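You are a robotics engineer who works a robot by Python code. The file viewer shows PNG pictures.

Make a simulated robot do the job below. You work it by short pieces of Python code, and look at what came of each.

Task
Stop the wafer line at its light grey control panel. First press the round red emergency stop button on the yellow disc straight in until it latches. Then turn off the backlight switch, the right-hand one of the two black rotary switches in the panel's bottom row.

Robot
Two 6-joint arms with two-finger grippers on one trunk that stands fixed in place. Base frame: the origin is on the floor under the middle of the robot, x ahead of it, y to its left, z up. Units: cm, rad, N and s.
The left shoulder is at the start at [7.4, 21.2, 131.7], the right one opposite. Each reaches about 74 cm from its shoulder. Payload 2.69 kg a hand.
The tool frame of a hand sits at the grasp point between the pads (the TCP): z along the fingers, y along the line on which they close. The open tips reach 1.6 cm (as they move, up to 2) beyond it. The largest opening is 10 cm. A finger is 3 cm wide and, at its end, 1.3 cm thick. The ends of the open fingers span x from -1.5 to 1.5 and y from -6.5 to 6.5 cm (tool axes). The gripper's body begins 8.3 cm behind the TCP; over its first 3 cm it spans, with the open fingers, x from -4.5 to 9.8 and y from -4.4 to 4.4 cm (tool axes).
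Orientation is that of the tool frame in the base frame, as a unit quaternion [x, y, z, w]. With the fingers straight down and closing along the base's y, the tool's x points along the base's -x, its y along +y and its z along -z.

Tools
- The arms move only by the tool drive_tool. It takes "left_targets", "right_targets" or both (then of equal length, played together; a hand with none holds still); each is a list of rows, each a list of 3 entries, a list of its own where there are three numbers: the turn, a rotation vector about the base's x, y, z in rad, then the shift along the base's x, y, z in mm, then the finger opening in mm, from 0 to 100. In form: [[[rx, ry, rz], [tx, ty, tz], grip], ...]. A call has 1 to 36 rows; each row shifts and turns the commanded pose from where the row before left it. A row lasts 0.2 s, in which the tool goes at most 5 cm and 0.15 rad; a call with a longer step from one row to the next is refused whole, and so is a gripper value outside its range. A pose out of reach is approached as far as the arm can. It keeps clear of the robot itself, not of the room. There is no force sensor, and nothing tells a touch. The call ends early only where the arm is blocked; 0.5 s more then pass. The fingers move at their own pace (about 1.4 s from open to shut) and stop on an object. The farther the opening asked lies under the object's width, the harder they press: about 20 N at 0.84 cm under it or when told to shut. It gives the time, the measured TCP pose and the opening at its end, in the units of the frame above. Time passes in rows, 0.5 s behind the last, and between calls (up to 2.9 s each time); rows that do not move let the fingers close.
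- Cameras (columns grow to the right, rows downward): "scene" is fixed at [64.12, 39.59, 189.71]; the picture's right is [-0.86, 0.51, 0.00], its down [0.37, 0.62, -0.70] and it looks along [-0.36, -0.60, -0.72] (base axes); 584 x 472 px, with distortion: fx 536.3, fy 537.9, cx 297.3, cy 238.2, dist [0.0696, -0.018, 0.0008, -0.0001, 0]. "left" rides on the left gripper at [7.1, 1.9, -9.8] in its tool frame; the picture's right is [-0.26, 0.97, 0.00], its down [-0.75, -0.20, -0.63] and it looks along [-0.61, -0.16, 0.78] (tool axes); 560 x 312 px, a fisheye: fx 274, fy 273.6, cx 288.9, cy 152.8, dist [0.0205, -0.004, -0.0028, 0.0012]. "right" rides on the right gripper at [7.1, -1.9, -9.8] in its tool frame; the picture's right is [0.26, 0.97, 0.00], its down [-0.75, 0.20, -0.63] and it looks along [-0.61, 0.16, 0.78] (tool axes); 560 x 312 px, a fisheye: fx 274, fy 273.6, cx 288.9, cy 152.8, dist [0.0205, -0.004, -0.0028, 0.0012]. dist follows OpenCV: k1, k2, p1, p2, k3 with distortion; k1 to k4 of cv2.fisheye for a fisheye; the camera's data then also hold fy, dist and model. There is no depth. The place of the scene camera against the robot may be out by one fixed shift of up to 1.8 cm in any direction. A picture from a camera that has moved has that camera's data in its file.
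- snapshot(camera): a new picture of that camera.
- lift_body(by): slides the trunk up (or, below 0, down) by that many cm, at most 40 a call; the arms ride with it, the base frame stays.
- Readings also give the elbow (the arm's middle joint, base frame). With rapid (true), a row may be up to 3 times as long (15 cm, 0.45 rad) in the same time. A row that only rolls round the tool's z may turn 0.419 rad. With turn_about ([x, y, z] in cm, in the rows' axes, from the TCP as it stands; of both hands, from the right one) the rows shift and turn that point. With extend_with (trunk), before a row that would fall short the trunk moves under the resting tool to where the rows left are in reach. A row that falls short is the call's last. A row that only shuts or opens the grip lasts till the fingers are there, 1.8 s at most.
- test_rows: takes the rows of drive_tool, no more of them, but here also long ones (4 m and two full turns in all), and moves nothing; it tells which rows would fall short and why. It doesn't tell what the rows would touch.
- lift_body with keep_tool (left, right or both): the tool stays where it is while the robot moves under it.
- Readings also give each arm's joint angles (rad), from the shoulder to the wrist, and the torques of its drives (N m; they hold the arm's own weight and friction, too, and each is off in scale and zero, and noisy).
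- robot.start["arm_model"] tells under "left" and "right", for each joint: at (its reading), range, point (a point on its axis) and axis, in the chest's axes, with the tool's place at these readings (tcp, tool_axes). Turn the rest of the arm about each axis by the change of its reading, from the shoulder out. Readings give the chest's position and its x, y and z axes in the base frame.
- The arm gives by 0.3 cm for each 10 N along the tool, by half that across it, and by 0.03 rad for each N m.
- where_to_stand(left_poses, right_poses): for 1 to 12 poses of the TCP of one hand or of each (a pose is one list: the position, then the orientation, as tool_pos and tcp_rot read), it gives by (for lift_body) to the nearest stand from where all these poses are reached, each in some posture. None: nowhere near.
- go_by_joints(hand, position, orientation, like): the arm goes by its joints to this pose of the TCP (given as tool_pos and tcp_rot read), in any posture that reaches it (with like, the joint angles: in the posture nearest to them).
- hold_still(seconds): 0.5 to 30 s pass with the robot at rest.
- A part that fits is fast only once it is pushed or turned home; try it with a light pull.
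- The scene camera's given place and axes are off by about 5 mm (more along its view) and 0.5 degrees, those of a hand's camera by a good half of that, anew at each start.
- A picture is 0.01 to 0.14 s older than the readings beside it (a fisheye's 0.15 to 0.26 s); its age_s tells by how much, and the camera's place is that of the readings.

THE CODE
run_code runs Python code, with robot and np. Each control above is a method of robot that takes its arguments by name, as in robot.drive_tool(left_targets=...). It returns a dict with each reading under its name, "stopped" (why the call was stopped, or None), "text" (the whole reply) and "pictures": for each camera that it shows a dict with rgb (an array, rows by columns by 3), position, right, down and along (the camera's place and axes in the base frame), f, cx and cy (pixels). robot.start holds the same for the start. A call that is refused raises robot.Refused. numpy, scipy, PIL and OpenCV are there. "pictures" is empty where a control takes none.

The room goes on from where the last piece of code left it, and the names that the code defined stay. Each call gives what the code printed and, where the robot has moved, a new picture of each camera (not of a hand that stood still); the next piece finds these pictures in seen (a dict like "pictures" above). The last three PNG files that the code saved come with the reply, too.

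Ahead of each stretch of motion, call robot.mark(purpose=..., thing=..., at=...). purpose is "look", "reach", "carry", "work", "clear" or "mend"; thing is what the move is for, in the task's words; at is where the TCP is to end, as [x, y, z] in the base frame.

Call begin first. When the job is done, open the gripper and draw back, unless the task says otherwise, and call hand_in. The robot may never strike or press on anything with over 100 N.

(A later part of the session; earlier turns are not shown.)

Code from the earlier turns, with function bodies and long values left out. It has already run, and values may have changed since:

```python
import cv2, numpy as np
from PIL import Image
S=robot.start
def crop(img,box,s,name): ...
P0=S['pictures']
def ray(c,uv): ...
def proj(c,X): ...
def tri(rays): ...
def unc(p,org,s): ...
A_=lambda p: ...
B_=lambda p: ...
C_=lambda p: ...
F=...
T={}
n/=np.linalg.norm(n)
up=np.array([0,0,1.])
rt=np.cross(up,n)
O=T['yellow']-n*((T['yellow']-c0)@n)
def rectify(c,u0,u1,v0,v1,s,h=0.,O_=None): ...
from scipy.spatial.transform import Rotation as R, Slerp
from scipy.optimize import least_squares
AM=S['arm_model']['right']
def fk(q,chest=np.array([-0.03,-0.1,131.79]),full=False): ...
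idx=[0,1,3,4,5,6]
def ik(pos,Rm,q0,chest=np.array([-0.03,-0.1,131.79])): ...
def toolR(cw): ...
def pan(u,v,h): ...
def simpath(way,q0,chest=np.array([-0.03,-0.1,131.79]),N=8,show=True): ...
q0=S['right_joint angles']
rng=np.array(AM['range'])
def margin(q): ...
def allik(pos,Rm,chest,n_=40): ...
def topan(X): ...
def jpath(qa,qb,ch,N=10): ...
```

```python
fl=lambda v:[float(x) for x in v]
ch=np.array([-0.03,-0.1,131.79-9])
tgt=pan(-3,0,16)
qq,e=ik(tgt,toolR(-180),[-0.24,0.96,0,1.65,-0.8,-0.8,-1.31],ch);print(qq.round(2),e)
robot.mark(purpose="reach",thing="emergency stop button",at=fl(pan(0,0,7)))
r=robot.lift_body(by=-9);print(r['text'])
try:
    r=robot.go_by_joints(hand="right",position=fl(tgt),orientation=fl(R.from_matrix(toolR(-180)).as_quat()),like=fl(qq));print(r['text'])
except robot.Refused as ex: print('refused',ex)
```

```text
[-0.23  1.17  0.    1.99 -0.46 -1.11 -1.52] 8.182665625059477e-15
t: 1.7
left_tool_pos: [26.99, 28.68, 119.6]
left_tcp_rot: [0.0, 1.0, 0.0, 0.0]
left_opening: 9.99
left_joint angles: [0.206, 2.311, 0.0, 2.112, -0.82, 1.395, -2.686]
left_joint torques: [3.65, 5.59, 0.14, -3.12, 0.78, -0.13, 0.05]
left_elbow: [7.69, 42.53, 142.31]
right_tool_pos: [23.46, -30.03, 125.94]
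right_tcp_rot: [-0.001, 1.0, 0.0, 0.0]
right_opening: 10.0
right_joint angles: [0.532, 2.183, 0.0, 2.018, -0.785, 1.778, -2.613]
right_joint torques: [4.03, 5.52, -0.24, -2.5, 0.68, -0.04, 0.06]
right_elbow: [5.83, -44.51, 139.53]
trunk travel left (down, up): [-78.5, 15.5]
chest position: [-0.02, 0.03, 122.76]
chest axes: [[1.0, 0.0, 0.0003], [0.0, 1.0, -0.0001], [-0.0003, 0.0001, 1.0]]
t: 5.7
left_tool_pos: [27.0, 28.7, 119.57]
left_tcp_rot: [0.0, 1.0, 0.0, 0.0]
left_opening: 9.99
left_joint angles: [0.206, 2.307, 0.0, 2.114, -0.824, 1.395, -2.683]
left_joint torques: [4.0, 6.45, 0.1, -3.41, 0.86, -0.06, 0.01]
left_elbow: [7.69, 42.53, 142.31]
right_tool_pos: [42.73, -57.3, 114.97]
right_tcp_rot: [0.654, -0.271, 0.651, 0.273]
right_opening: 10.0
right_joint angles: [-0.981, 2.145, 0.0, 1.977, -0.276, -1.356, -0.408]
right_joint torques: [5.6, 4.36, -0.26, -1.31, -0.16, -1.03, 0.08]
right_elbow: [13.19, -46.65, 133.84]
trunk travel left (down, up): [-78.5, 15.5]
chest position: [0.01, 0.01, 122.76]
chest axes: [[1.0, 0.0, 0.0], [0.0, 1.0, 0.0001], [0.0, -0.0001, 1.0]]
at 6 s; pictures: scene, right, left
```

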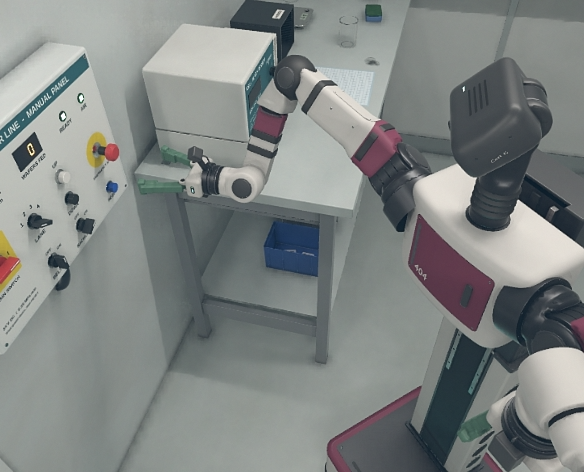

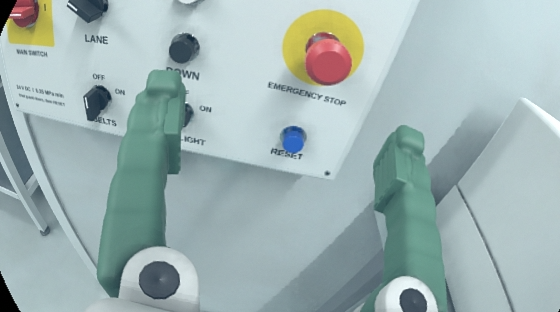

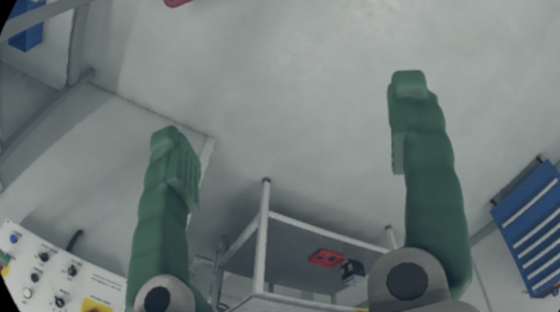

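```python
P1=dict(seen); r1=r
q1=np.array(r['right_joint angles']);ch=np.array(r['chest position'])
print(fk(q1,ch)[0],r['right_tool_pos'])
simpath([(pan(0,0,7),toolR(-180)),(pan(0,0,3.5),toolR(-180))],q1,ch,N=4)
def row(p0,R0,p1,R1,g): return [fl(R.from_matrix(R1@R0.T).as_rotvec()),fl((np.array(p1)-p0)*10),g]
pc=np.array(r['right_tool_pos']);Rc=R.from_quat(r['right_tcp_rot']).as_matrix()
way=[(pan(0,0,7),toolR(-180)),(pan(0,0,3.5),toolR(-180)),(pan(0,0,9),toolR(-180)),(pan(-13.4,-11,8),toolR(-115)),(pan(-13.4,-11,2),toolR(-115)),(pan(-13.4,-11,2),toolR(-180))]
rows=[];p,Rr=pc,Rc
for p1,R1 in way: rows.append(row(p,Rr,p1,R1,0));p,Rr=p1,R1
print(robot.test_rows(right_targets=rows[:2])['text'])
print(robot.test_rows(right_targets=rows)['text'])
for tg in [(-3,0,16),(-1,0,13),(0,0,11)]:
    q,e=ik(pan(*tg),toolR(-180),[-0.24,0.96,0,1.65,-0.8,-0.8,-1.31],ch);print(tg,q.round(2),e)
    jpath(q1,q,ch,6)
```

```text
[ 42.68399018 -57.3409873  114.97857295] [42.73, -57.3, 114.97]
0.25 [-1.01  2.18  0.    1.87 -0.27 -1.27 -0.34] 0.0 [ 14. -46. 134.]
0.5 [-1.06  2.23  0.    1.75 -0.27 -1.19 -0.25] 0.0 [ 15. -46. 134.]
0.75 [-1.13  2.28  0.    1.62 -0.26 -1.1  -0.15] 0.0 [ 17. -45. 134.]
1.0 [-1.21  2.33  0.    1.48 -0.26 -1.02 -0.04] 0.0 [ 18. -45. 133.]

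0.25 [-1.24  2.36  0.    1.42 -0.25 -0.99  0.  ] 0.0 [ 19. -45. 133.]
0.5 [-1.28  2.39  0.    1.37 -0.24 -0.96  0.04] 0.0 [ 20. -44. 133.]
0.75 [-1.31  2.42  0.    1.31 -0.23 -0.92  0.09] 0.0 [ 20. -44. 132.]
1.0 [-1.35  2.44  0.    1.24 -0.22 -0.88  0.13] 0.0 [ 21. -44. 132.]

right hand would fall short: row 1, 2 (row 1: joint 1 at its end (1 is at the shoulder); short by 0.9 cm and 0.0 rad; another posture of the arm reaches the last pose; with extend_with the robot looks for a place from which the rows are in reach)
right hand would fall short: row 1, 2, 3, 4, 5, 6 (row 1: joint 1 at its end (1 is at the shoulder); short by 0.9 cm and 0.0 rad; another posture of the arm reaches the last pose; with extend_with the robot looks for a place from which the rows are in reach)
(-3, 0, 16) [-0.24  1.18  0.    1.99 -0.46 -1.11 -1.51] 1.126024778467631e-14
0.0 [ 43. -57. 115.] z [ 0.7  -0.71 -0.  ] pan [-3. -0. 16.] tip h 14.0 off line 0.0 elb [ 13. -47. 134.]
0.2 [ 41. -59. 116.] z [ 0.68 -0.74  0.01] pan [-1.  1. 16.] tip h 13.5 off line 1.9 elb [ 10. -48. 132.]
0.3 [ 41. -60. 117.] z [ 0.66 -0.75  0.01] pan [ 0.  2. 16.] tip h 13.3 off line 2.8 elb [  7. -49. 129.]
0.5 [ 40. -60. 117.] z [ 0.65 -0.76  0.01] pan [ 1.  2. 16.] tip h 13.2 off line 2.9 elb [  5. -50. 125.]
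0.7 [ 40. -60. 116.] z [ 0.66 -0.75  0.  ] pan [ 1.  1. 16.] tip h 13.4 off line 2.3 elb [  4. -50. 121.]
0.8 [ 41. -59. 116.] z [ 0.67 -0.74 -0.  ] pan [-1.  1. 16.] tip h 13.6 off line 1.2 elb [  4. -49. 116.]
1.0 [ 43. -57. 115.] z [ 0.7  -0.71 -0.  ] pan [-3. -0. 16.] tip h 14.0 off line 0.0 elb [  5. -48. 112.]
(-1, 0, 13) [-0.26  1.27  0.    1.84 -0.45 -0.98 -1.38] 7.852987139662638e-16
0.0 [ 43. -57. 115.] z [ 0.7  -0.71 -0.  ] pan [-3. -0. 16.] tip h 14.0 off line 0.0 elb [ 13. -47. 134.]
0.2 [ 42. -59. 117.] z [ 0.68 -0.73  0.01] pan [-1.  2. 15.] tip h 13.0 off line 2.0 elb [ 10. -48. 132.]
0.3 [ 41. -61. 117.] z [ 0.66 -0.75  0.02] pan [ 1.  2. 15.] tip h 12.2 off line 3.2 elb [  7. -49. 130.]
0.5 [ 41. -62. 117.] z [ 0.66 -0.76  0.02] pan [ 1.  2. 14.] tip h 11.7 off line 3.6 elb [  5. -50. 126.]
0.7 [ 41. -62. 117.] z [ 0.66 -0.75  0.01] pan [ 2.  2. 14.] tip h 11.4 off line 3.2 elb [  4. -50. 122.]
0.8 [ 42. -62. 116.] z [ 0.68 -0.74  0.  ] pan [ 1.  1. 13.] tip h 11.1 off line 2.0 elb [  4. -50. 118.]
1.0 [ 43. -61. 115.] z [ 0.7  -0.71 -0.  ] pan [-1.  0. 13.] tip h 11.0 off line 0.0 elb [  5. -49. 114.]
(0, 0, 11) [-0.23  1.27  0.    1.74 -0.46 -0.9  -1.36] 2.6070976697965715e-09
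0.0 [ 43. -57. 115.] z [ 0.7  -0.71 -0.  ] pan [-3. -0. 16.] tip h 14.0 off line 0.0 elb [ 13. -47. 134.]
0.2 [ 42. -60. 117.] z [ 0.68 -0.73  0.02] pan [-1.  2. 15.] tip h 12.6 off line 2.1 elb [ 10. -48. 132.]
0.3 [ 42. -61. 118.] z [ 0.66 -0.75  0.03] pan [ 1.  3. 14.] tip h 11.5 off line 3.5 elb [  7. -49. 130.]
0.5 [ 41. -63. 118.] z [ 0.65 -0.76  0.03] pan [ 2.  3. 13.] tip h 10.6 off line 4.0 elb [  6. -50. 126.]
0.7 [ 41. -64. 117.] z [ 0.66 -0.75  0.02] pan [ 2.  2. 12.] tip h 9.9 off line 3.6 elb [  5. -50. 123.]
0.8 [ 42. -64. 116.] z [ 0.67 -0.74  0.01] pan [ 2.  1. 12.] tip h 9.4 off line 2.3 elb [  5. -50. 118.]
1.0 [ 44. -63. 115.] z [ 0.7  -0.71 -0.  ] pan [-0.  0. 11.] tip h 9.0 off line 0.0 elb [  6. -49. 114.]
at 6 s; pictures: scene
```

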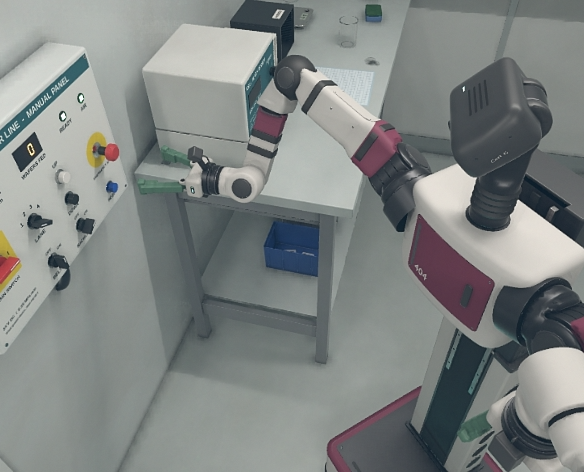

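```python
c=P1['right'];print({a:b for a,b in c.items() if a!='rgb'})
img=cv2.resize(c['rgb'][0:200,130:400],None,fx=5,fy=5,interpolation=cv2.INTER_CUBIC)
for k in ['screwBR','yellow','estop_top','reset_top','down_top','bl_on','bl_base']:
    p=proj(c,T[k])[0];print(k,p.round(1))
    cv2.drawMarker(img,(int((p[0]-130+.5)*5),int((p[1]+.5)*5)),(0,255,0),cv2.MARKER_CROSS,12,1)
Image.fromarray(img).save('a.png')
Image.fromarray(rectify(c,-46,10,-19,8,22)).save('b.png')
crop(c['rgb'],(0,0,200,160),6,'c.png')
```

```text
{'position': array([ 37.15, -49.16, 122.15]), 'right': array([-0.686 , -0.6797,  0.2595]), 'down': array([-0.5871,  0.3065, -0.7493]), 'along': array([ 0.4298, -0.6664, -0.6093]), 'f': 274.0, 'cx': 288.9, 'cy': 152.8, 'fy': 273.6, 'dist': array([ 0.0205, -0.004 , -0.0028,  0.0012]), 'model': 'fisheye', 'age_s': 0.238}
screwBR [323.1 174.9]
yellow [317.6  49.7]
estop_top [323.2  66.9]
reset_top [288.2 144.5]
down_top [175.   53.4]
bl_on [200.2 111.5]
bl_base [174.7 116.5]
at 6 s; pictures: a.png, b.png, c.png
```

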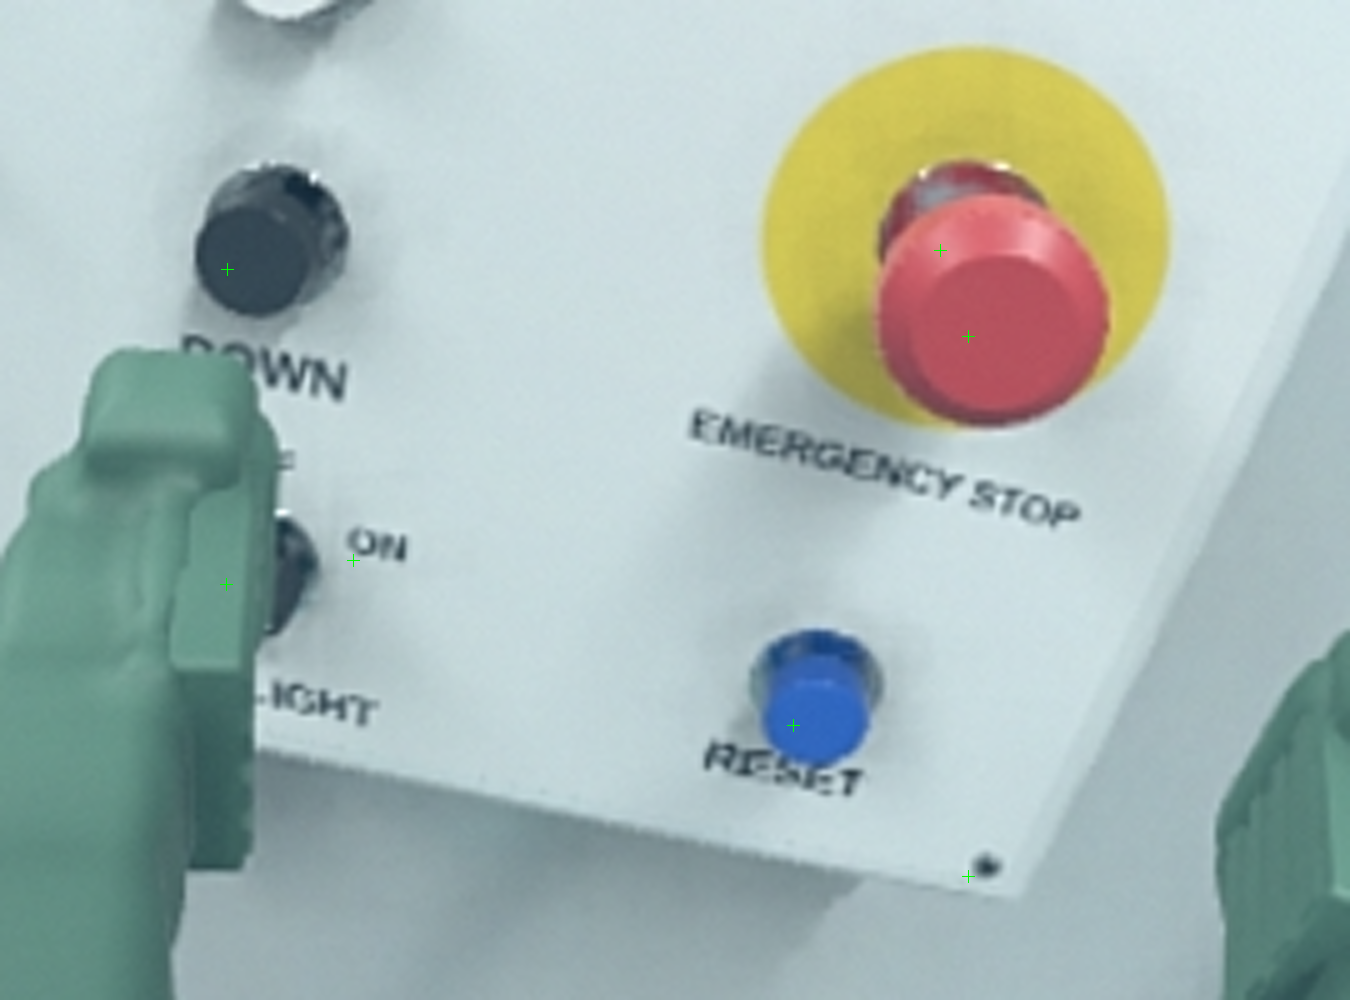

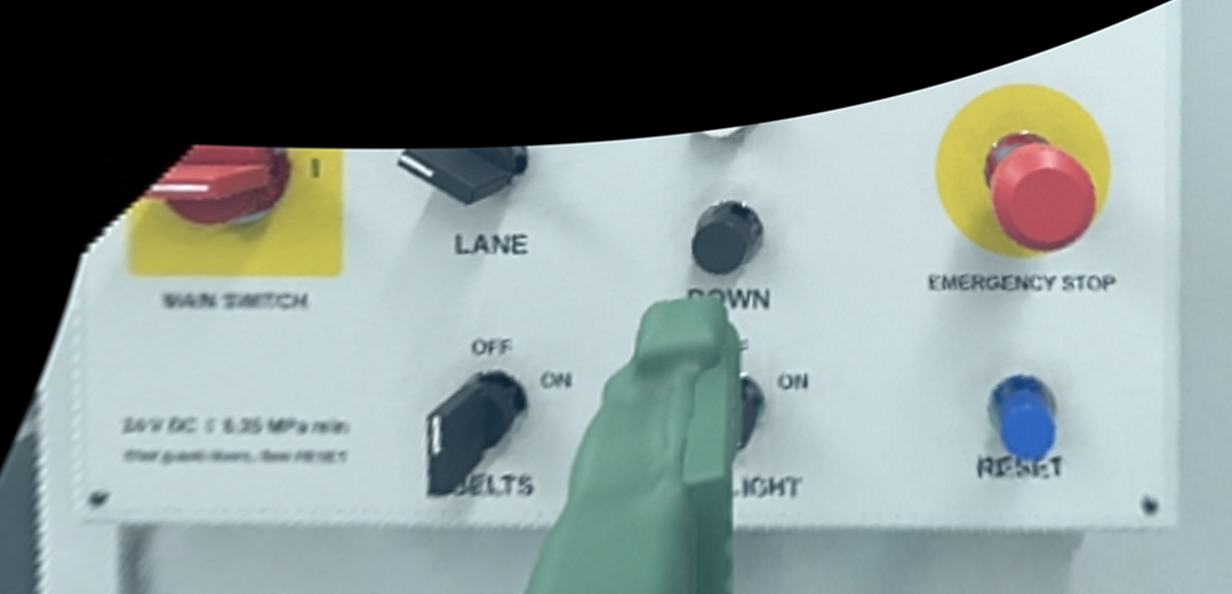

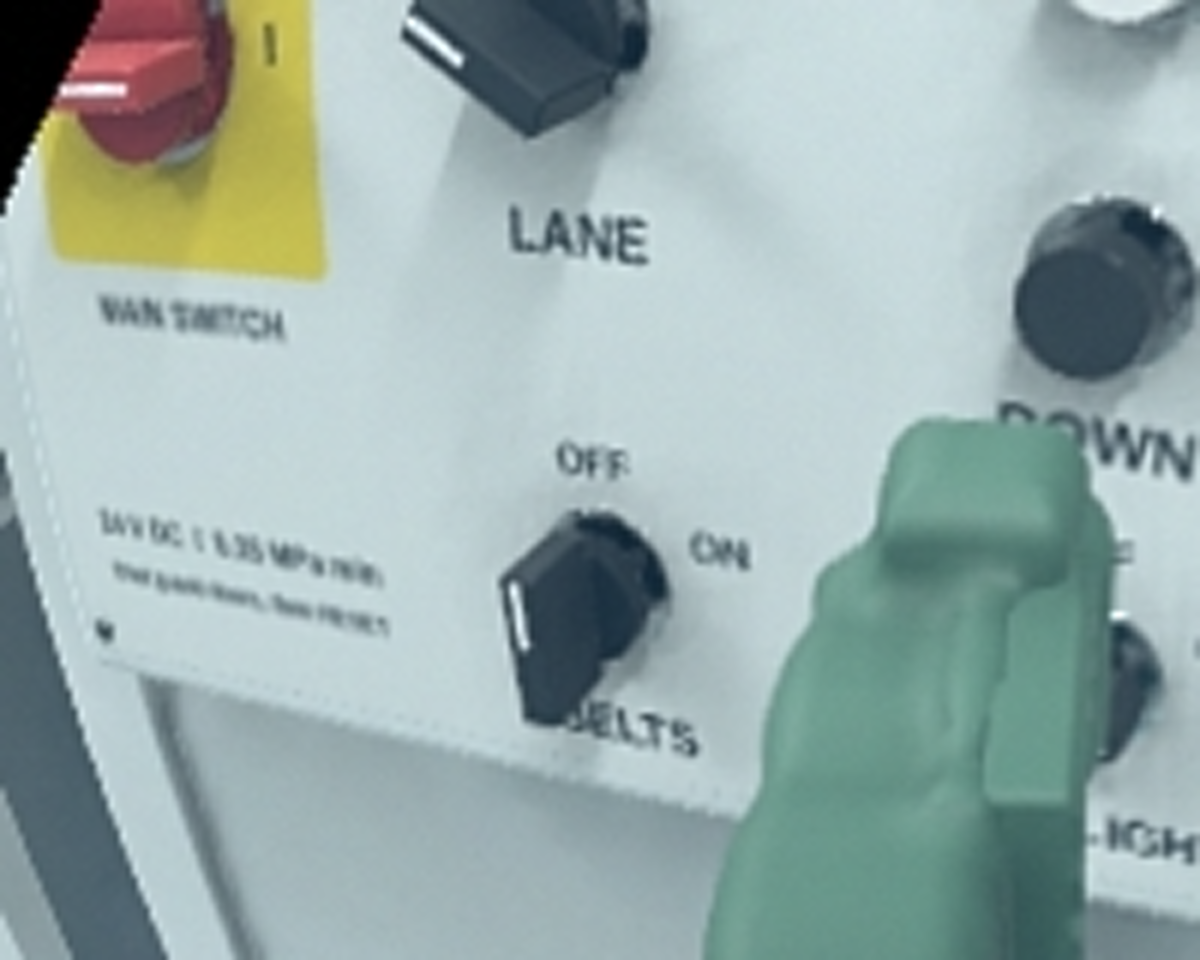

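```python
obs=[] # (camera name, picture, point name, uv, sigma)
for k,(a,b,c_) in F.items():
    if k in('bl_base','belt_base','lane_base','ready','air'): sg=1.2
    else: sg=.6
    if a: obs.append(('scene',P0['scene'],k,A_(a),sg))
    if b: obs.append(('right',P0['right'],k,B_(b),sg))
    if c_: obs.append(('left',P0['left'],k,C_(c_),sg*1.3))
D_=lambda p:unc(p,(130,0),5);E_=lambda p:unc(p,(0,0),6)
for k,uv in {'screwBR':D_((986,866)),'estop_top':D_((995,330)),'reset_top':D_((816,722)),'down_top':D_((252,261)),'bl_on':D_((377,545)),'screwBL':E_((105,631)),'mainBR':E_((328,281))}.items():
    obs.append(('right',P1['right'],k,uv,.5))
# yellow disc centre from its rim in the rectified picture
def disc_centre(c):
    s=30;im=rectify(c,-6,6,-6,6,s).astype(float)
    y=(im[...,0]+im[...,1])/2-im[...,2]; m=((y>45)&(im[...,1]>im[...,0]*.8)).astype(np.uint8)
    cs,_=cv2.findContours(m,cv2.RETR_EXTERNAL,cv2.CHAIN_APPROX_NONE);pt=max(cs,key=len)[:,0].astype(float)
    f=lambda x:np.hypot(*(pt-x[:2]).T)-x[2]
    x=least_squares(f,[180,180,118],loss='cauchy',f_scale=1.).x
    return proj(c,pan(-6+x[0]/s,6-x[1]/s,0))[0],x/s
obs=[o for o in obs if o[2]!='yellow']
for nm,c_ in [('scene',P0['scene']),('right',P0['right']),('left',P0['left']),('right',P1['right'])]:
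    uv,x=disc_centre(c_);print(nm,uv.round(1),x.round(2));obs.append((nm,c_,'yellow',tuple(uv),.5))
onplane=['screwBR','screwBL','yellow','disp_BR','disp_TR','disp_TL','disp_BL','zero','bl_on','bl_off','mainBR','belt_on','belt_off']
def adj(c,e):
    M=np.stack([c['right'],c['down'],c['along']],1);M2=M@R.from_rotvec(e[3:]).as_matrix()
    d=dict(c);d['position']=c['position']+M@e[:3];d['right'],d['down'],d['along']=M2.T;return d
def BA(obs,T):
    names=sorted({o[2] for o in obs});cams=['scene','right','left']
    def un(x): return {c:x[6*i:6*i+6] for i,c in enumerate(cams)},x[18],x[19],{k:x[20+3*i:23+3*i] for i,k in enumerate(names)}
    def f(x):
        E,az,d0,Pn=un(x);res=[];cache={}
        for nm,c,k,uv,sg in obs:
            if id(c) not in cache: cache[id(c)]=adj(c,E[nm])
            res+=list((proj(cache[id(c)],Pn[k])[0]-uv)/sg)
        nn=np.array([np.cos(az),np.sin(az),0])
        res+=[(Pn[k]@nn-d0)/.05 for k in onplane if k in Pn]
        res+=list(E['scene']/np.r_[[1.]*3,[.007]*3])
        for h in('right','left'): res+=list(E[h]/np.r_[[.2]*3,[.004]*3])
        return np.array(res)
    x0=np.r_[np.zeros(18),np.arctan2(n[1],n[0]),O@n,np.concatenate([T[k] for k in names])]
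    s=least_squares(f,x0,loss='soft_l1',f_scale=1.5);return un(s.x),s
(E,az,d0,Pn),sol=BA(obs,T)
print('rms',np.sqrt(np.mean(sol.fun**2)),'az',np.degrees(az))
for k in E: print(k,E[k][:3].round(2),np.degrees(E[k][3:]).round(2))
for k in Pn: print(k,Pn[k].round(2),topan(Pn[k]).round(2))
```

```text
scene [ 96.3 149.3] [5.8  6.05 4.04]
right [ 42.4 153.5] [5.98 5.77 3.97]
left [ 10.9 243.9] [6.14 5.98 3.93]
right [323.2  48.8] [6.47 5.72 3.95]
rms 0.404441518971582 az 134.55767170674852
scene [-0.63 -0.4   0.46] [-0.07 -0.    0.48]
right [-0.16 -0.22 -0.06] [-0.18 -0.14 -0.11]
left [ 0.04  0.05 -0.03] [-0.02 -0.07 -0.15]
air [ 51.6  -71.53 128.14] [ 0.69 13.15 -0.38]
belt_base [ 69.33 -54.04 104.17] [-24.21 -10.83  -0.4 ]
bl_base [ 61.37 -61.67 104.14] [-13.19 -10.86  -0.23]
bl_off [ 61.61 -61.71 106.94] [-13.33  -8.05  -0.42]
bl_on [ 59.47 -63.83 105.42] [-10.33  -9.57  -0.43]
disp_BL [ 67.64 -55.77 125.95] [-21.8   10.96  -0.44]
disp_BR [ 62.66 -60.66 125.95] [-14.82  10.95  -0.42]
disp_TL [ 67.64 -55.77 130.05] [-21.8   15.05  -0.44]
disp_TR [ 62.65 -60.68 130.05] [-14.81  15.05  -0.42]
down_top [ 60.67 -60.87 112.18] [-13.26  -2.81   0.83]
estop_top [ 48.98 -68.39 115.07] [0.34 0.08 3.7 ]
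lane_base [ 69.3  -53.98 115.66] [-24.24   0.66  -0.34]
mainBR [ 74.36 -49.17 110.29] [-31.23  -4.7   -0.47]
ready [ 56.57 -66.65 128.12] [-6.28 13.13 -0.4 ]
reset_top [ 51.1  -70.44 104.09] [  0.28 -10.91   0.75]
screwBL [ 82.51 -41.13  99.8 ] [-42.67 -15.19  -0.48]
screwBR [ 47.75 -75.35  99.79] [  6.11 -15.2   -0.38]
up_top [ 60.73 -61.02 118.08] [-13.19   3.08   0.68]
yellow [ 51.94 -71.24 115.24] [ 0.24  0.25 -0.4 ]
zero [ 64.57 -58.77 127.99] [-17.51  13.    -0.42]
at 6 s; pictures: none, as the robot has not moved
```

```python
T.update(Pn);n=np.array([np.cos(az),np.sin(az),0]);rt=np.cross(up,n);O=Pn['yellow'].copy()
print(topan(T['estop_top']).round(2),topan(T['bl_base']).round(2))
jpath(q0,q1,ch,6)
tgt=pan(0,0,11.5)
qq,e=ik(tgt,toolR(-180),[-0.24,0.96,0,1.65,-0.8,-0.8,-1.31],ch);print(qq.round(2),e)
jpath(q1,qq,ch,6)
simpath([(pan(0,0,4),toolR(-180)),(pan(0,0,9),toolR(-180)),(pan(-13.4,-11,8),toolR(-115)),(pan(-13.4,-11,2.3),toolR(-115)),(pan(-13.4,-11,2.3),toolR(-185))],qq,ch,N=2)
```

```text
[ 0.11 -0.17  4.11] [-13.43 -11.11   0.2 ]
0.0 [ 23. -30. 126.] z [ 0.  0. -1.] pan [-9. 11. 49.] tip h 43.7 off line 0.0 elb [  6. -45. 140.]
0.2 [ 32. -25. 123.] z [ 0.2   0.31 -0.93] pan [-18.   8.  47.] tip h 43.8 off line 9.6 elb [  8. -45. 140.]
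0.3 [ 40. -24. 122.] z [ 0.46  0.45 -0.76] pan [-25.   7.  42.] tip h 38.4 off line 17.0 elb [ 10. -45. 139.]
0.5 [ 47. -28. 120.] z [ 0.74  0.36 -0.57] pan [-27.   5.  34.] tip h 27.4 off line 20.6 elb [ 11. -45. 138.]
0.7 [ 51. -37. 118.] z [ 0.91  0.05 -0.4 ] pan [-23.   3.  25.] tip h 18.3 off line 18.7 elb [ 12. -46. 137.]
0.8 [ 50. -48. 116.] z [ 0.9  -0.36 -0.24] pan [-15.   0.  18.] tip h 13.4 off line 11.1 elb [ 13. -46. 135.]
1.0 [ 43. -57. 115.] z [ 0.7  -0.71 -0.  ] pan [-3. -0. 16.] tip h 14.4 off line 0.0 elb [ 13. -47. 134.]
[-0.25  1.3   0.    1.74 -0.45 -0.9  -1.33] 1.7614088089462283e-15
0.0 [ 43. -57. 115.] z [ 0.7  -0.71 -0.  ] pan [-3. -0. 16.] tip h 14.4 off line 0.0 elb [ 13. -47. 134.]
0.2 [ 42. -60. 117.] z [ 0.68 -0.73  0.02] pan [-1.  2. 15.] tip h 13.0 off line 2.0 elb [ 10. -48. 132.]
0.3 [ 42. -61. 118.] z [ 0.66 -0.75  0.03] pan [ 0.  2. 14.] tip h 11.9 off line 3.2 elb [  8. -49. 130.]
0.5 [ 41. -63. 118.] z [ 0.66 -0.75  0.03] pan [ 2.  3. 14.] tip h 11.1 off line 3.6 elb [  6. -50. 127.]
0.7 [ 41. -64. 117.] z [ 0.66 -0.75  0.02] pan [ 2.  2. 13.] tip h 10.4 off line 3.3 elb [  5. -50. 123.]
0.8 [ 42. -64. 116.] z [ 0.67 -0.74  0.01] pan [ 2.  1. 12.] tip h 9.9 off line 2.1 elb [  5. -50. 119.]
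1.0 [ 44. -63. 115.] z [ 0.7  -0.71 -0.  ] pan [ 0.  0. 11.] tip h 9.5 off line 0.0 elb [  5. -49. 115.]
0.5 [-0.07  1.2   0.    1.55 -0.44 -0.76 -1.47] 0.0 [  8. -48. 112.]
1.0 [ 0.11  1.13  0.    1.33 -0.46 -0.61 -1.57] 0.0 [ 12. -47. 111.]

0.5 [-0.01  1.17  0.    1.48 -0.44 -0.71 -1.5 ] 0.0 [ 10. -48. 112.]
1.0 [-0.13  1.23  0.    1.62 -0.44 -0.81 -1.42] 0.0 [  7. -48. 113.]

0.5 [ 0.13  0.85  0.    1.48 -0.66 -0.76 -1.1 ] 0.0 [ 13. -43. 104.]
1.0 [ 0.3   0.62  0.    1.2  -1.   -0.67 -0.4 ] 0.0 [ 18. -37. 101.]

0.5 [ 0.39  0.65  0.    1.01 -1.08 -0.58 -0.28] 0.0 [ 20. -38. 103.]
1.0 [ 0.5   0.68  0.    0.77 -1.26 -0.48 -0.08] 0.0 [ 23. -38. 105.]

0.5 [ 0.5   0.68  0.    0.77 -1.26 -0.48 -0.69] 0.0 [ 23. -38. 105.]
1.0 [ 0.5   0.68  0.    0.77 -1.26 -0.48 -1.3 ] 0.0 [ 23. -38. 105.]
at 6 s; pictures: none, as the robot has not moved
```

```python
robot.mark(purpose="reach",thing="emergency stop button",at=fl(pan(0,0,7)))
try:
    r=robot.go_by_joints(hand="right",position=fl(tgt),orientation=fl(R.from_matrix(toolR(-180)).as_quat()),like=fl(qq));print(r['text'])
    print(topan(r['right_tool_pos']).round(2))
except robot.Refused as ex: print('refused',ex)
```

```text
t: 7.8
left_tool_pos: [26.99, 28.7, 119.57]
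left_tcp_rot: [0.0, 1.0, 0.0, 0.0]
left_opening: 9.99
left_joint angles: [0.206, 2.307, 0.0, 2.114, -0.824, 1.395, -2.683]
left_joint torques: [3.73, 6.54, 0.12, -3.45, 0.9, -0.05, -0.01]
left_elbow: [7.69, 42.53, 142.31]
right_tool_pos: [43.96, -63.06, 115.17]
right_tcp_rot: [0.652, -0.273, 0.653, 0.273]
right_opening: 10.0
right_joint angles: [-0.244, 1.297, 0.0, 1.745, -0.449, -0.904, -1.335]
right_joint torques: [4.54, 11.15, -0.3, 1.76, -0.71, -0.14, 0.07]
right_elbow: [5.5, -48.85, 114.9]
trunk travel left (down, up): [-78.5, 15.5]
chest position: [0.01, 0.01, 122.75]
chest axes: [[1.0, 0.0002, 0.0], [-0.0002, 1.0, 0.0001], [0.0, -0.0001, 1.0]]
[-0.06 -0.07 11.43]
at 8 s; pictures: scene, right
```

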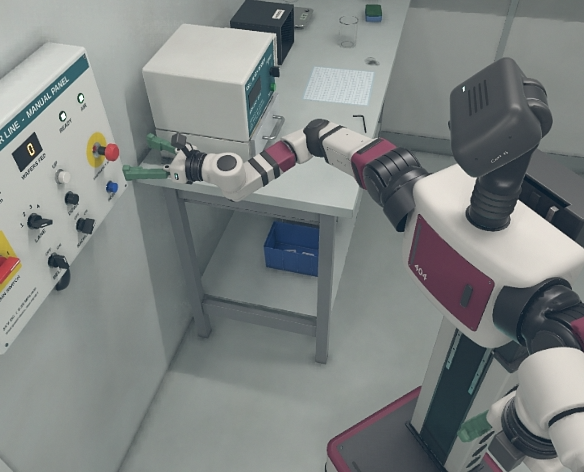

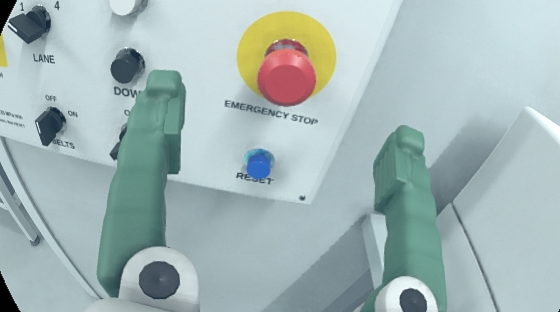

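```python
P2=dict(seen);c=adj(P2['right'],E['right'])
def circ(cen,rad,N=60):
    a=np.linspace(0,2*np.pi,N);return cen+np.outer(np.cos(a),rt)*rad+np.outer(np.sin(a),up)*rad
def overlay(c,box,s,curves,pts,name):
    x0,y0,x1,y1=box
    img=cv2.resize(c['rgb'][y0:y1,x0:x1],None,fx=s,fy=s,interpolation=cv2.INTER_CUBIC)
    cv=lambda p:((p-[x0,y0]+.5)*s-.5)
    for cu in curves: cv2.polylines(img,[np.round(cv(proj(c,cu))).astype(np.int32)],False,(0,255,0),1)
    for p in pts: cv2.drawMarker(img,tuple(int(round(v)) for v in cv(proj(c,p)[0])),(255,255,0),cv2.MARKER_CROSS,12,1)
    Image.fromarray(img).save(name)
overlay(c,(200,0,380,210),6,[circ(O,3.95),circ(pan(0,0,4.1),1.35)],[T['screwBR'],T['reset_top'],pan(0,0,4.1)],'a.png')
overlay(adj(P2['scene'],E['scene']),(70,115,200,205),9,[circ(O,3.95),circ(pan(0,0,4.1),1.35)],[pan(0,0,4.1)],'b.png')
```

```text
at 8 s; pictures: a.png, b.png
```

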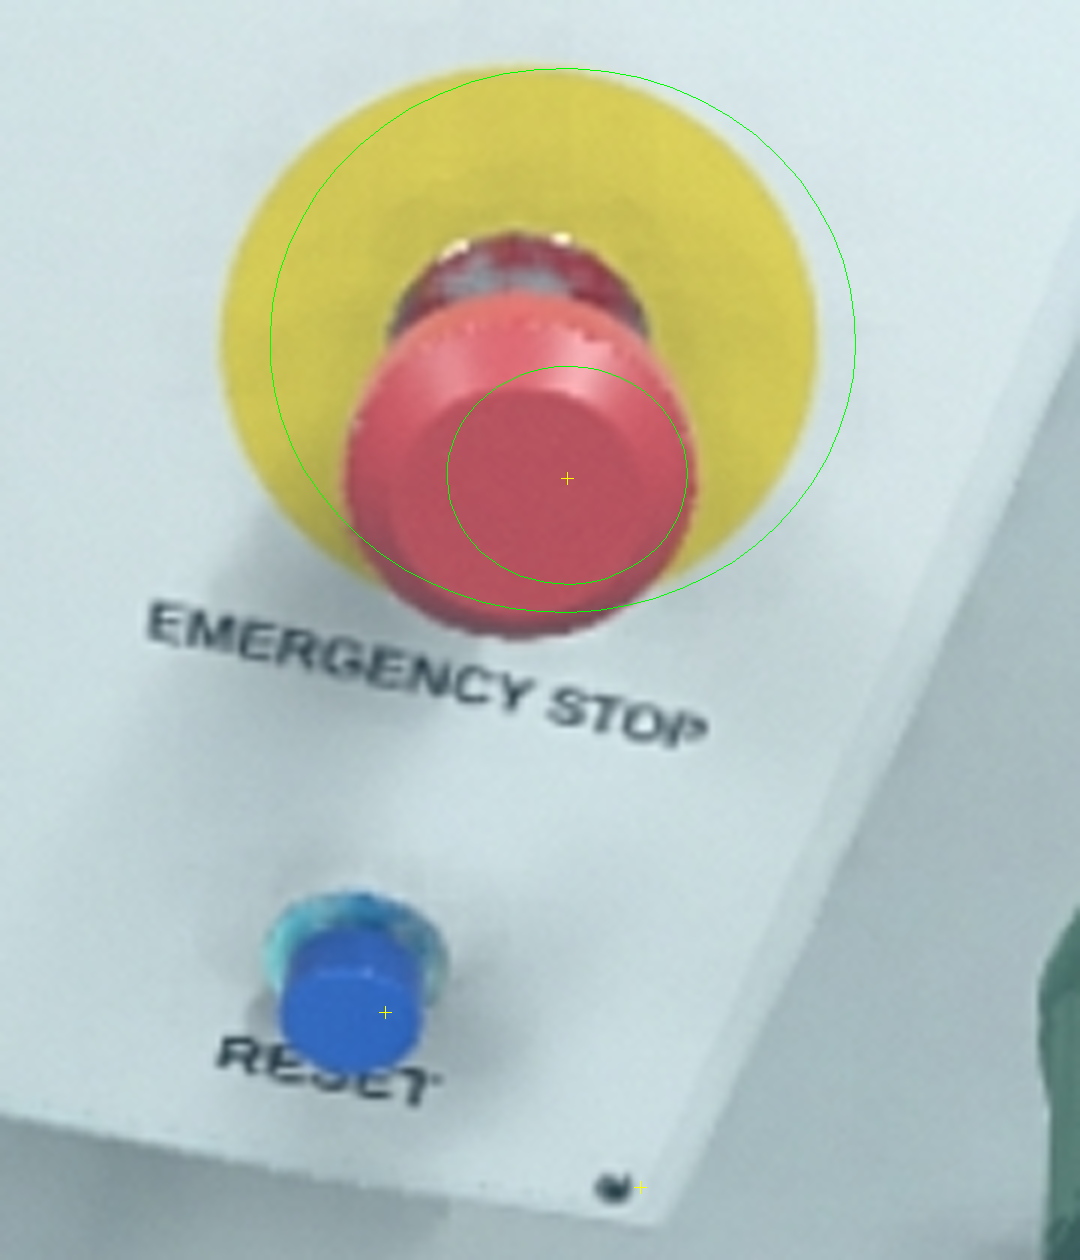

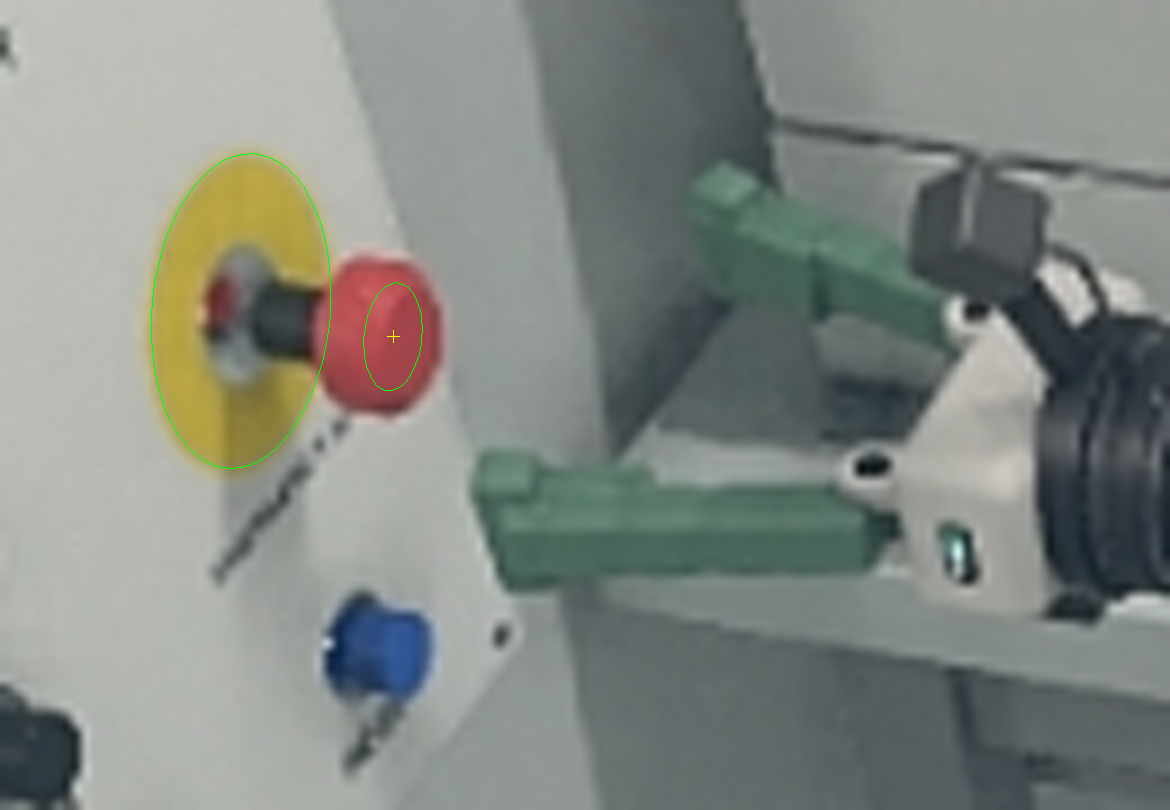

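```python
s=robot.snapshot(camera="right");print(s['text']);c3=s['pictures']['right']
print(c3['position'],P2['right']['position'],c3['along'],P2['right']['along'])
print(disc_centre(c3),disc_centre(P2['right']))
overlay(adj(c3,E['right']),(200,0,380,210),6,[circ(O,3.95),circ(pan(0,0,4.1),1.35)],[T['screwBR'],T['reset_top'],pan(0,0,4.1)],'a.png')
```

```text
taken
[ 38.44 -54.65 122.31] [ 38.44 -54.65 122.31] [ 0.4287 -0.6678 -0.6085] [ 0.4287 -0.6678 -0.6085]
(array([285.98023636,  59.30021516]), array([5.69863102, 6.28494419, 4.02792925])) (array([285.98108681,  59.29563167]), array([5.69859574, 6.28454089, 4.02573705]))
at 8 s; pictures: a.png
```

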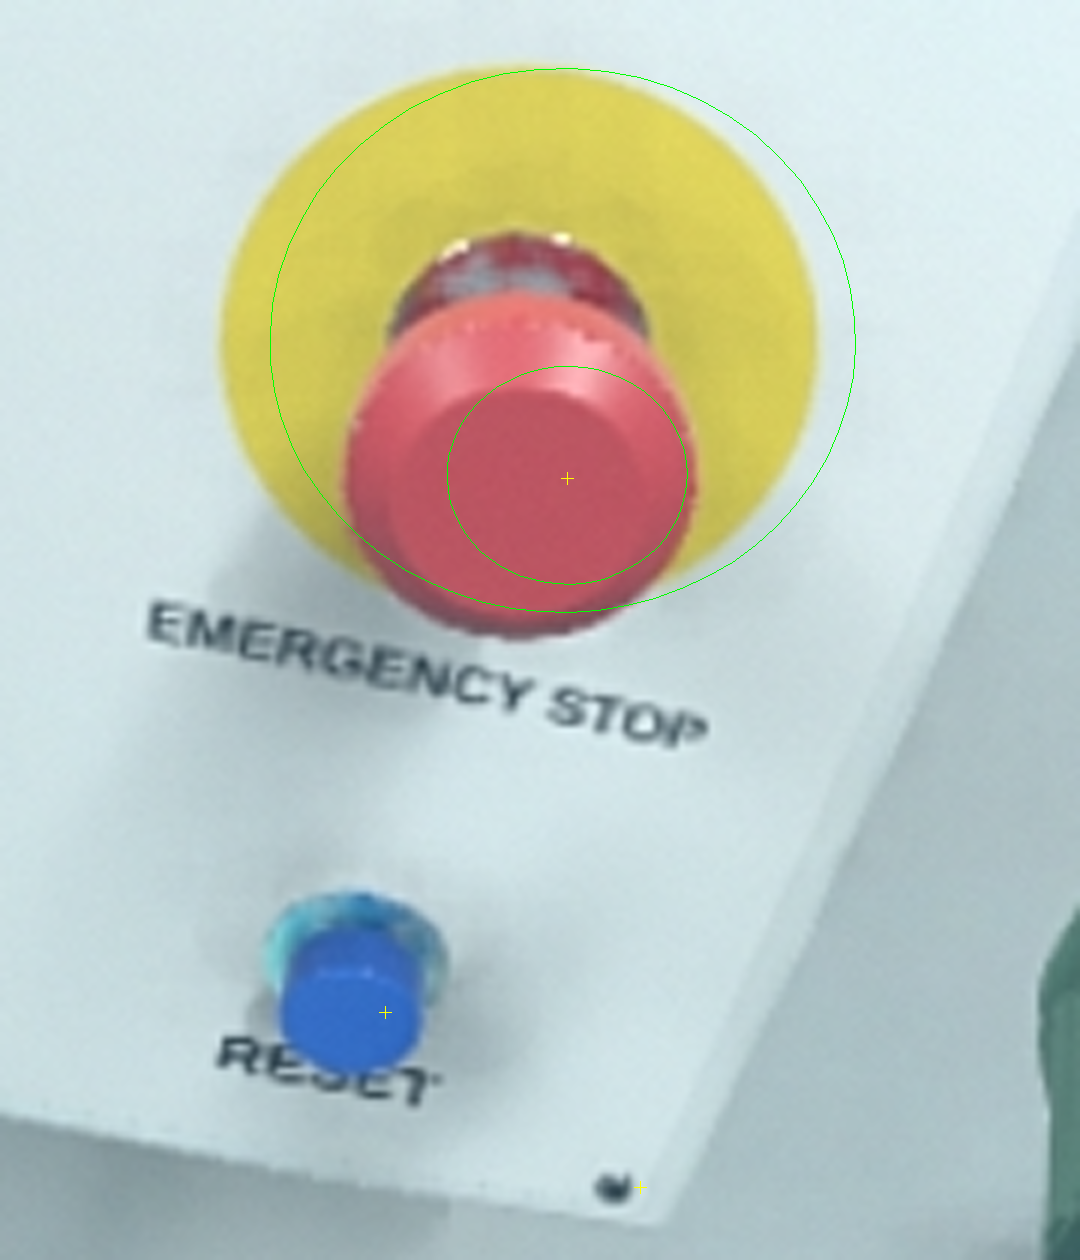

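```python
cmd_p=tgt.copy();cmd_R=toolR(-180)
def make_rows(way,p0=None,R0=None):
    # way: (position, rotation, grip, rows)
    p=cmd_p.copy() if p0 is None else p0;Rr=cmd_R.copy() if R0 is None else R0;rows=[]
    for p1,R1,g,N in way:
        rv=R.from_matrix(R1@Rr.T).as_rotvec()/N;d=(p1-p)/N*10
        rows+=[[fl(rv),fl(d),g] for _ in range(N)];p,Rr=np.array(p1),R1
    return rows,p,Rr
def go(way):
    global cmd_p,cmd_R
    rows,p,Rr=make_rows(way)
    r=robot.drive_tool(right_targets=rows);cmd_p,cmd_R=p,Rr
    report(r);return r
def report(r):
    Rm=R.from_quat(r['right_tcp_rot']).as_matrix();e=R.from_matrix(Rm@cmd_R.T).as_rotvec()
    print('t',r['t'],'stopped',r['stopped'],'cmd',topan(cmd_p).round(2),'meas',topan(r['right_tool_pos']).round(2),'rot err (u,v,n) deg',np.degrees([e@rt,e@up,e@n]).round(2),'open',r['right_opening'])
    print(r['right_joint angles'],r['right_joint torques'],r['chest position'])
r=go([(pan(-0.4,-0.15,7.2),toolR(-180),0,8)])
```

```text
t 9.9 stopped None cmd [-0.4  -0.15  7.2 ] meas [-0.44 -0.32  7.32] rot err (u,v,n) deg [-0.04 -0.04  0.11] open 0.01
[-0.026, 1.169, 0.0, 1.525, -0.445, -0.745, -1.51] [5.98, 12.09, -0.2, 2.87, -0.66, -0.12, 0.07] [0.03, 0.01, 122.75]
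at 10 s; pictures: scene, right
```

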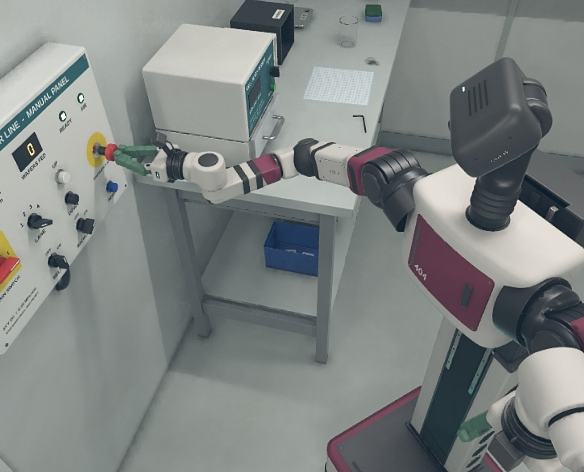

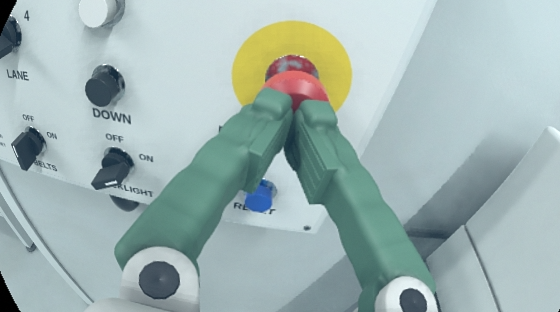

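```python
P3=dict(seen);r3=r
def toolpts(r,L):
    Rm=R.from_quat(r['right_tcp_rot']).as_matrix();return np.array(r['right_tool_pos'])+np.array(L)@Rm.T
tipbox=toolpts(r,[[-1.5,-1.3,1.8],[1.5,-1.3,1.8],[1.5,1.3,1.8],[-1.5,1.3,1.8],[-1.5,-1.3,1.8]])
print(disc_centre(P3['right']))
overlay(P3['right'],(210,10,380,170),7,[circ(pan(-.3,-.28,0),3.95),tipbox],[pan(-.3,-.28,4.1)],'a.png')
overlay(adj(P3['scene'],E['scene']),(75,120,175,190),11,[tipbox],[pan(0,0,4.1)],'b.png')
crop(P3['right']['rgb'],(0,90,175,220),7,'c.png')
```

```text
(array([291.5113214 ,  79.56146541]), array([5.85209269, 6.34247527, 4.05201351]))
at 10 s; pictures: a.png, b.png, c.png
```

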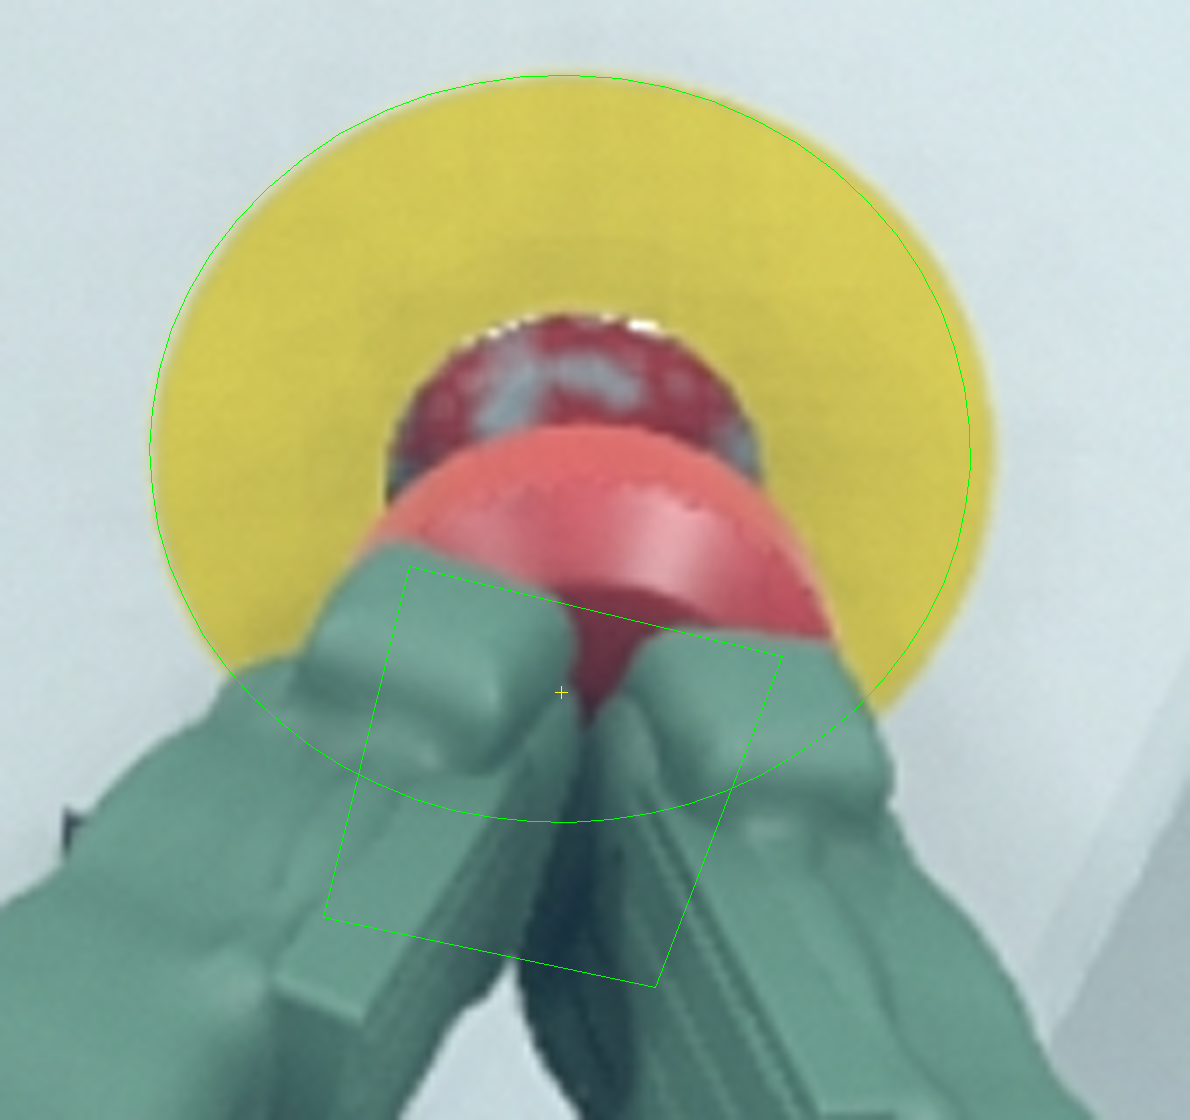

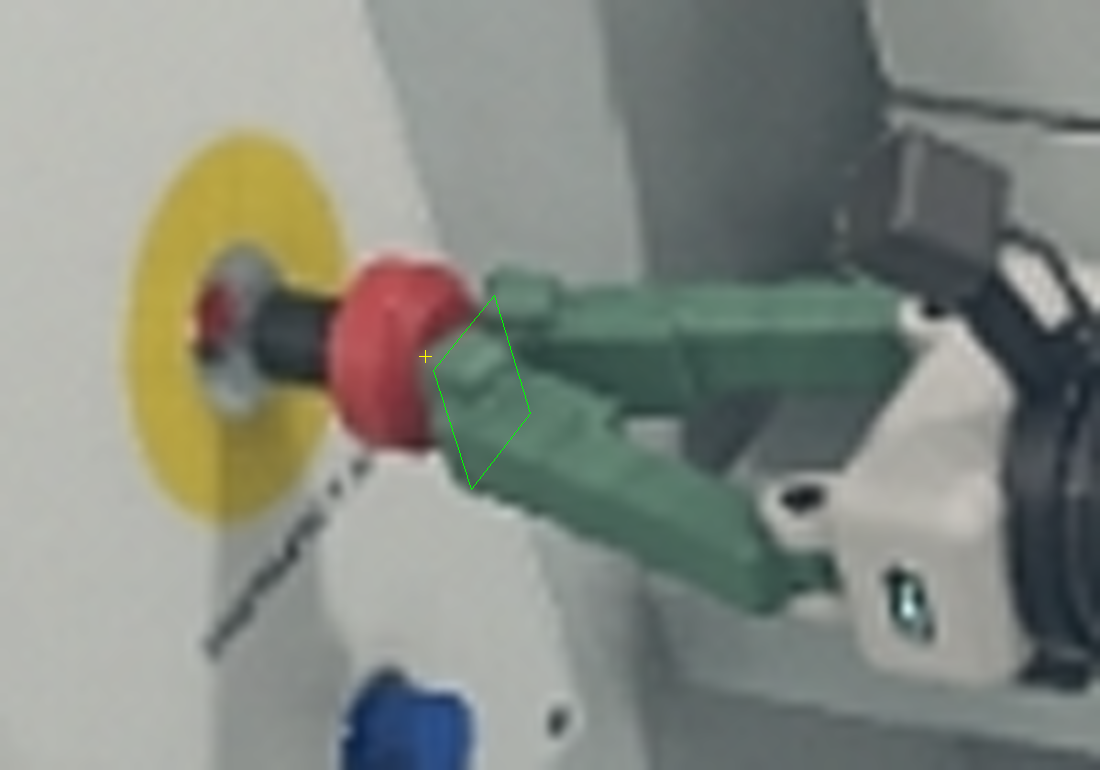

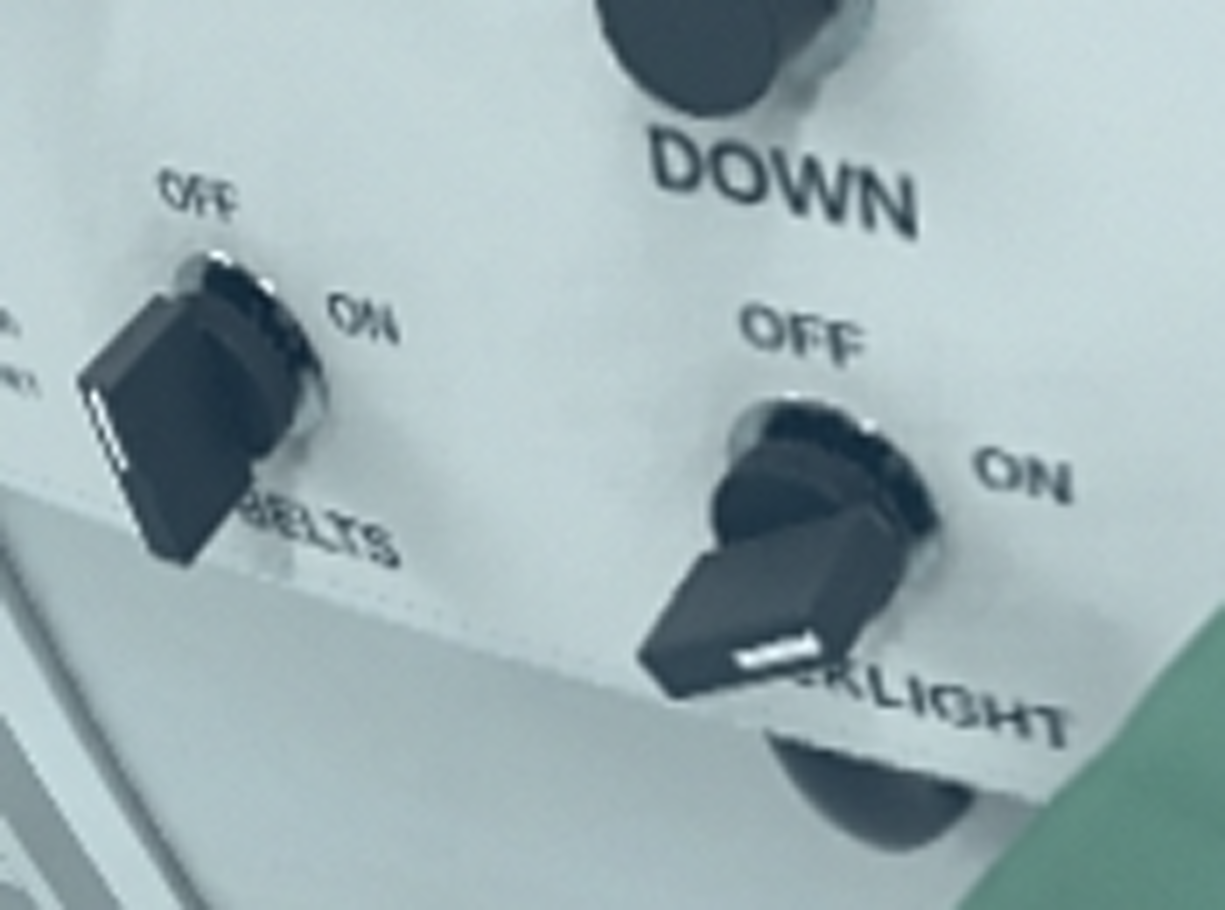

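```python
robot.mark(purpose="work",thing="emergency stop button",at=fl(pan(-.3,-.15,4.3)))
r=go([(pan(-0.3,-0.15,6.2),toolR(-180),0,2),(pan(-0.3,-0.15,4.3),toolR(-180),0,6)])
sc=robot.snapshot(camera="scene")['pictures']['scene'];rc=robot.snapshot(camera="right")['pictures']['right']
crop(sc['rgb'],(40,80,175,200),8,'a.png');crop(rc['rgb'],(200,10,400,190),5,'b.png')
```

```text
t 11.3 stopped stopped in row 6 (right hand): the arm was blocked; the commanded pose is now the measured one cmd [-0.3  -0.15  4.3 ] meas [-0.26 -0.18  5.82] rot err (u,v,n) deg [-0.04 -0.04  0.11] open 0.01
[0.035, 1.148, 0.0, 1.44, -0.443, -0.684, -1.545] [7.76, 12.98, -0.26, 2.23, -0.64, -0.1, 0.03] [-0.03, 0.04, 122.81]
at 11 s; pictures: scene, right, a.png, b.png
```

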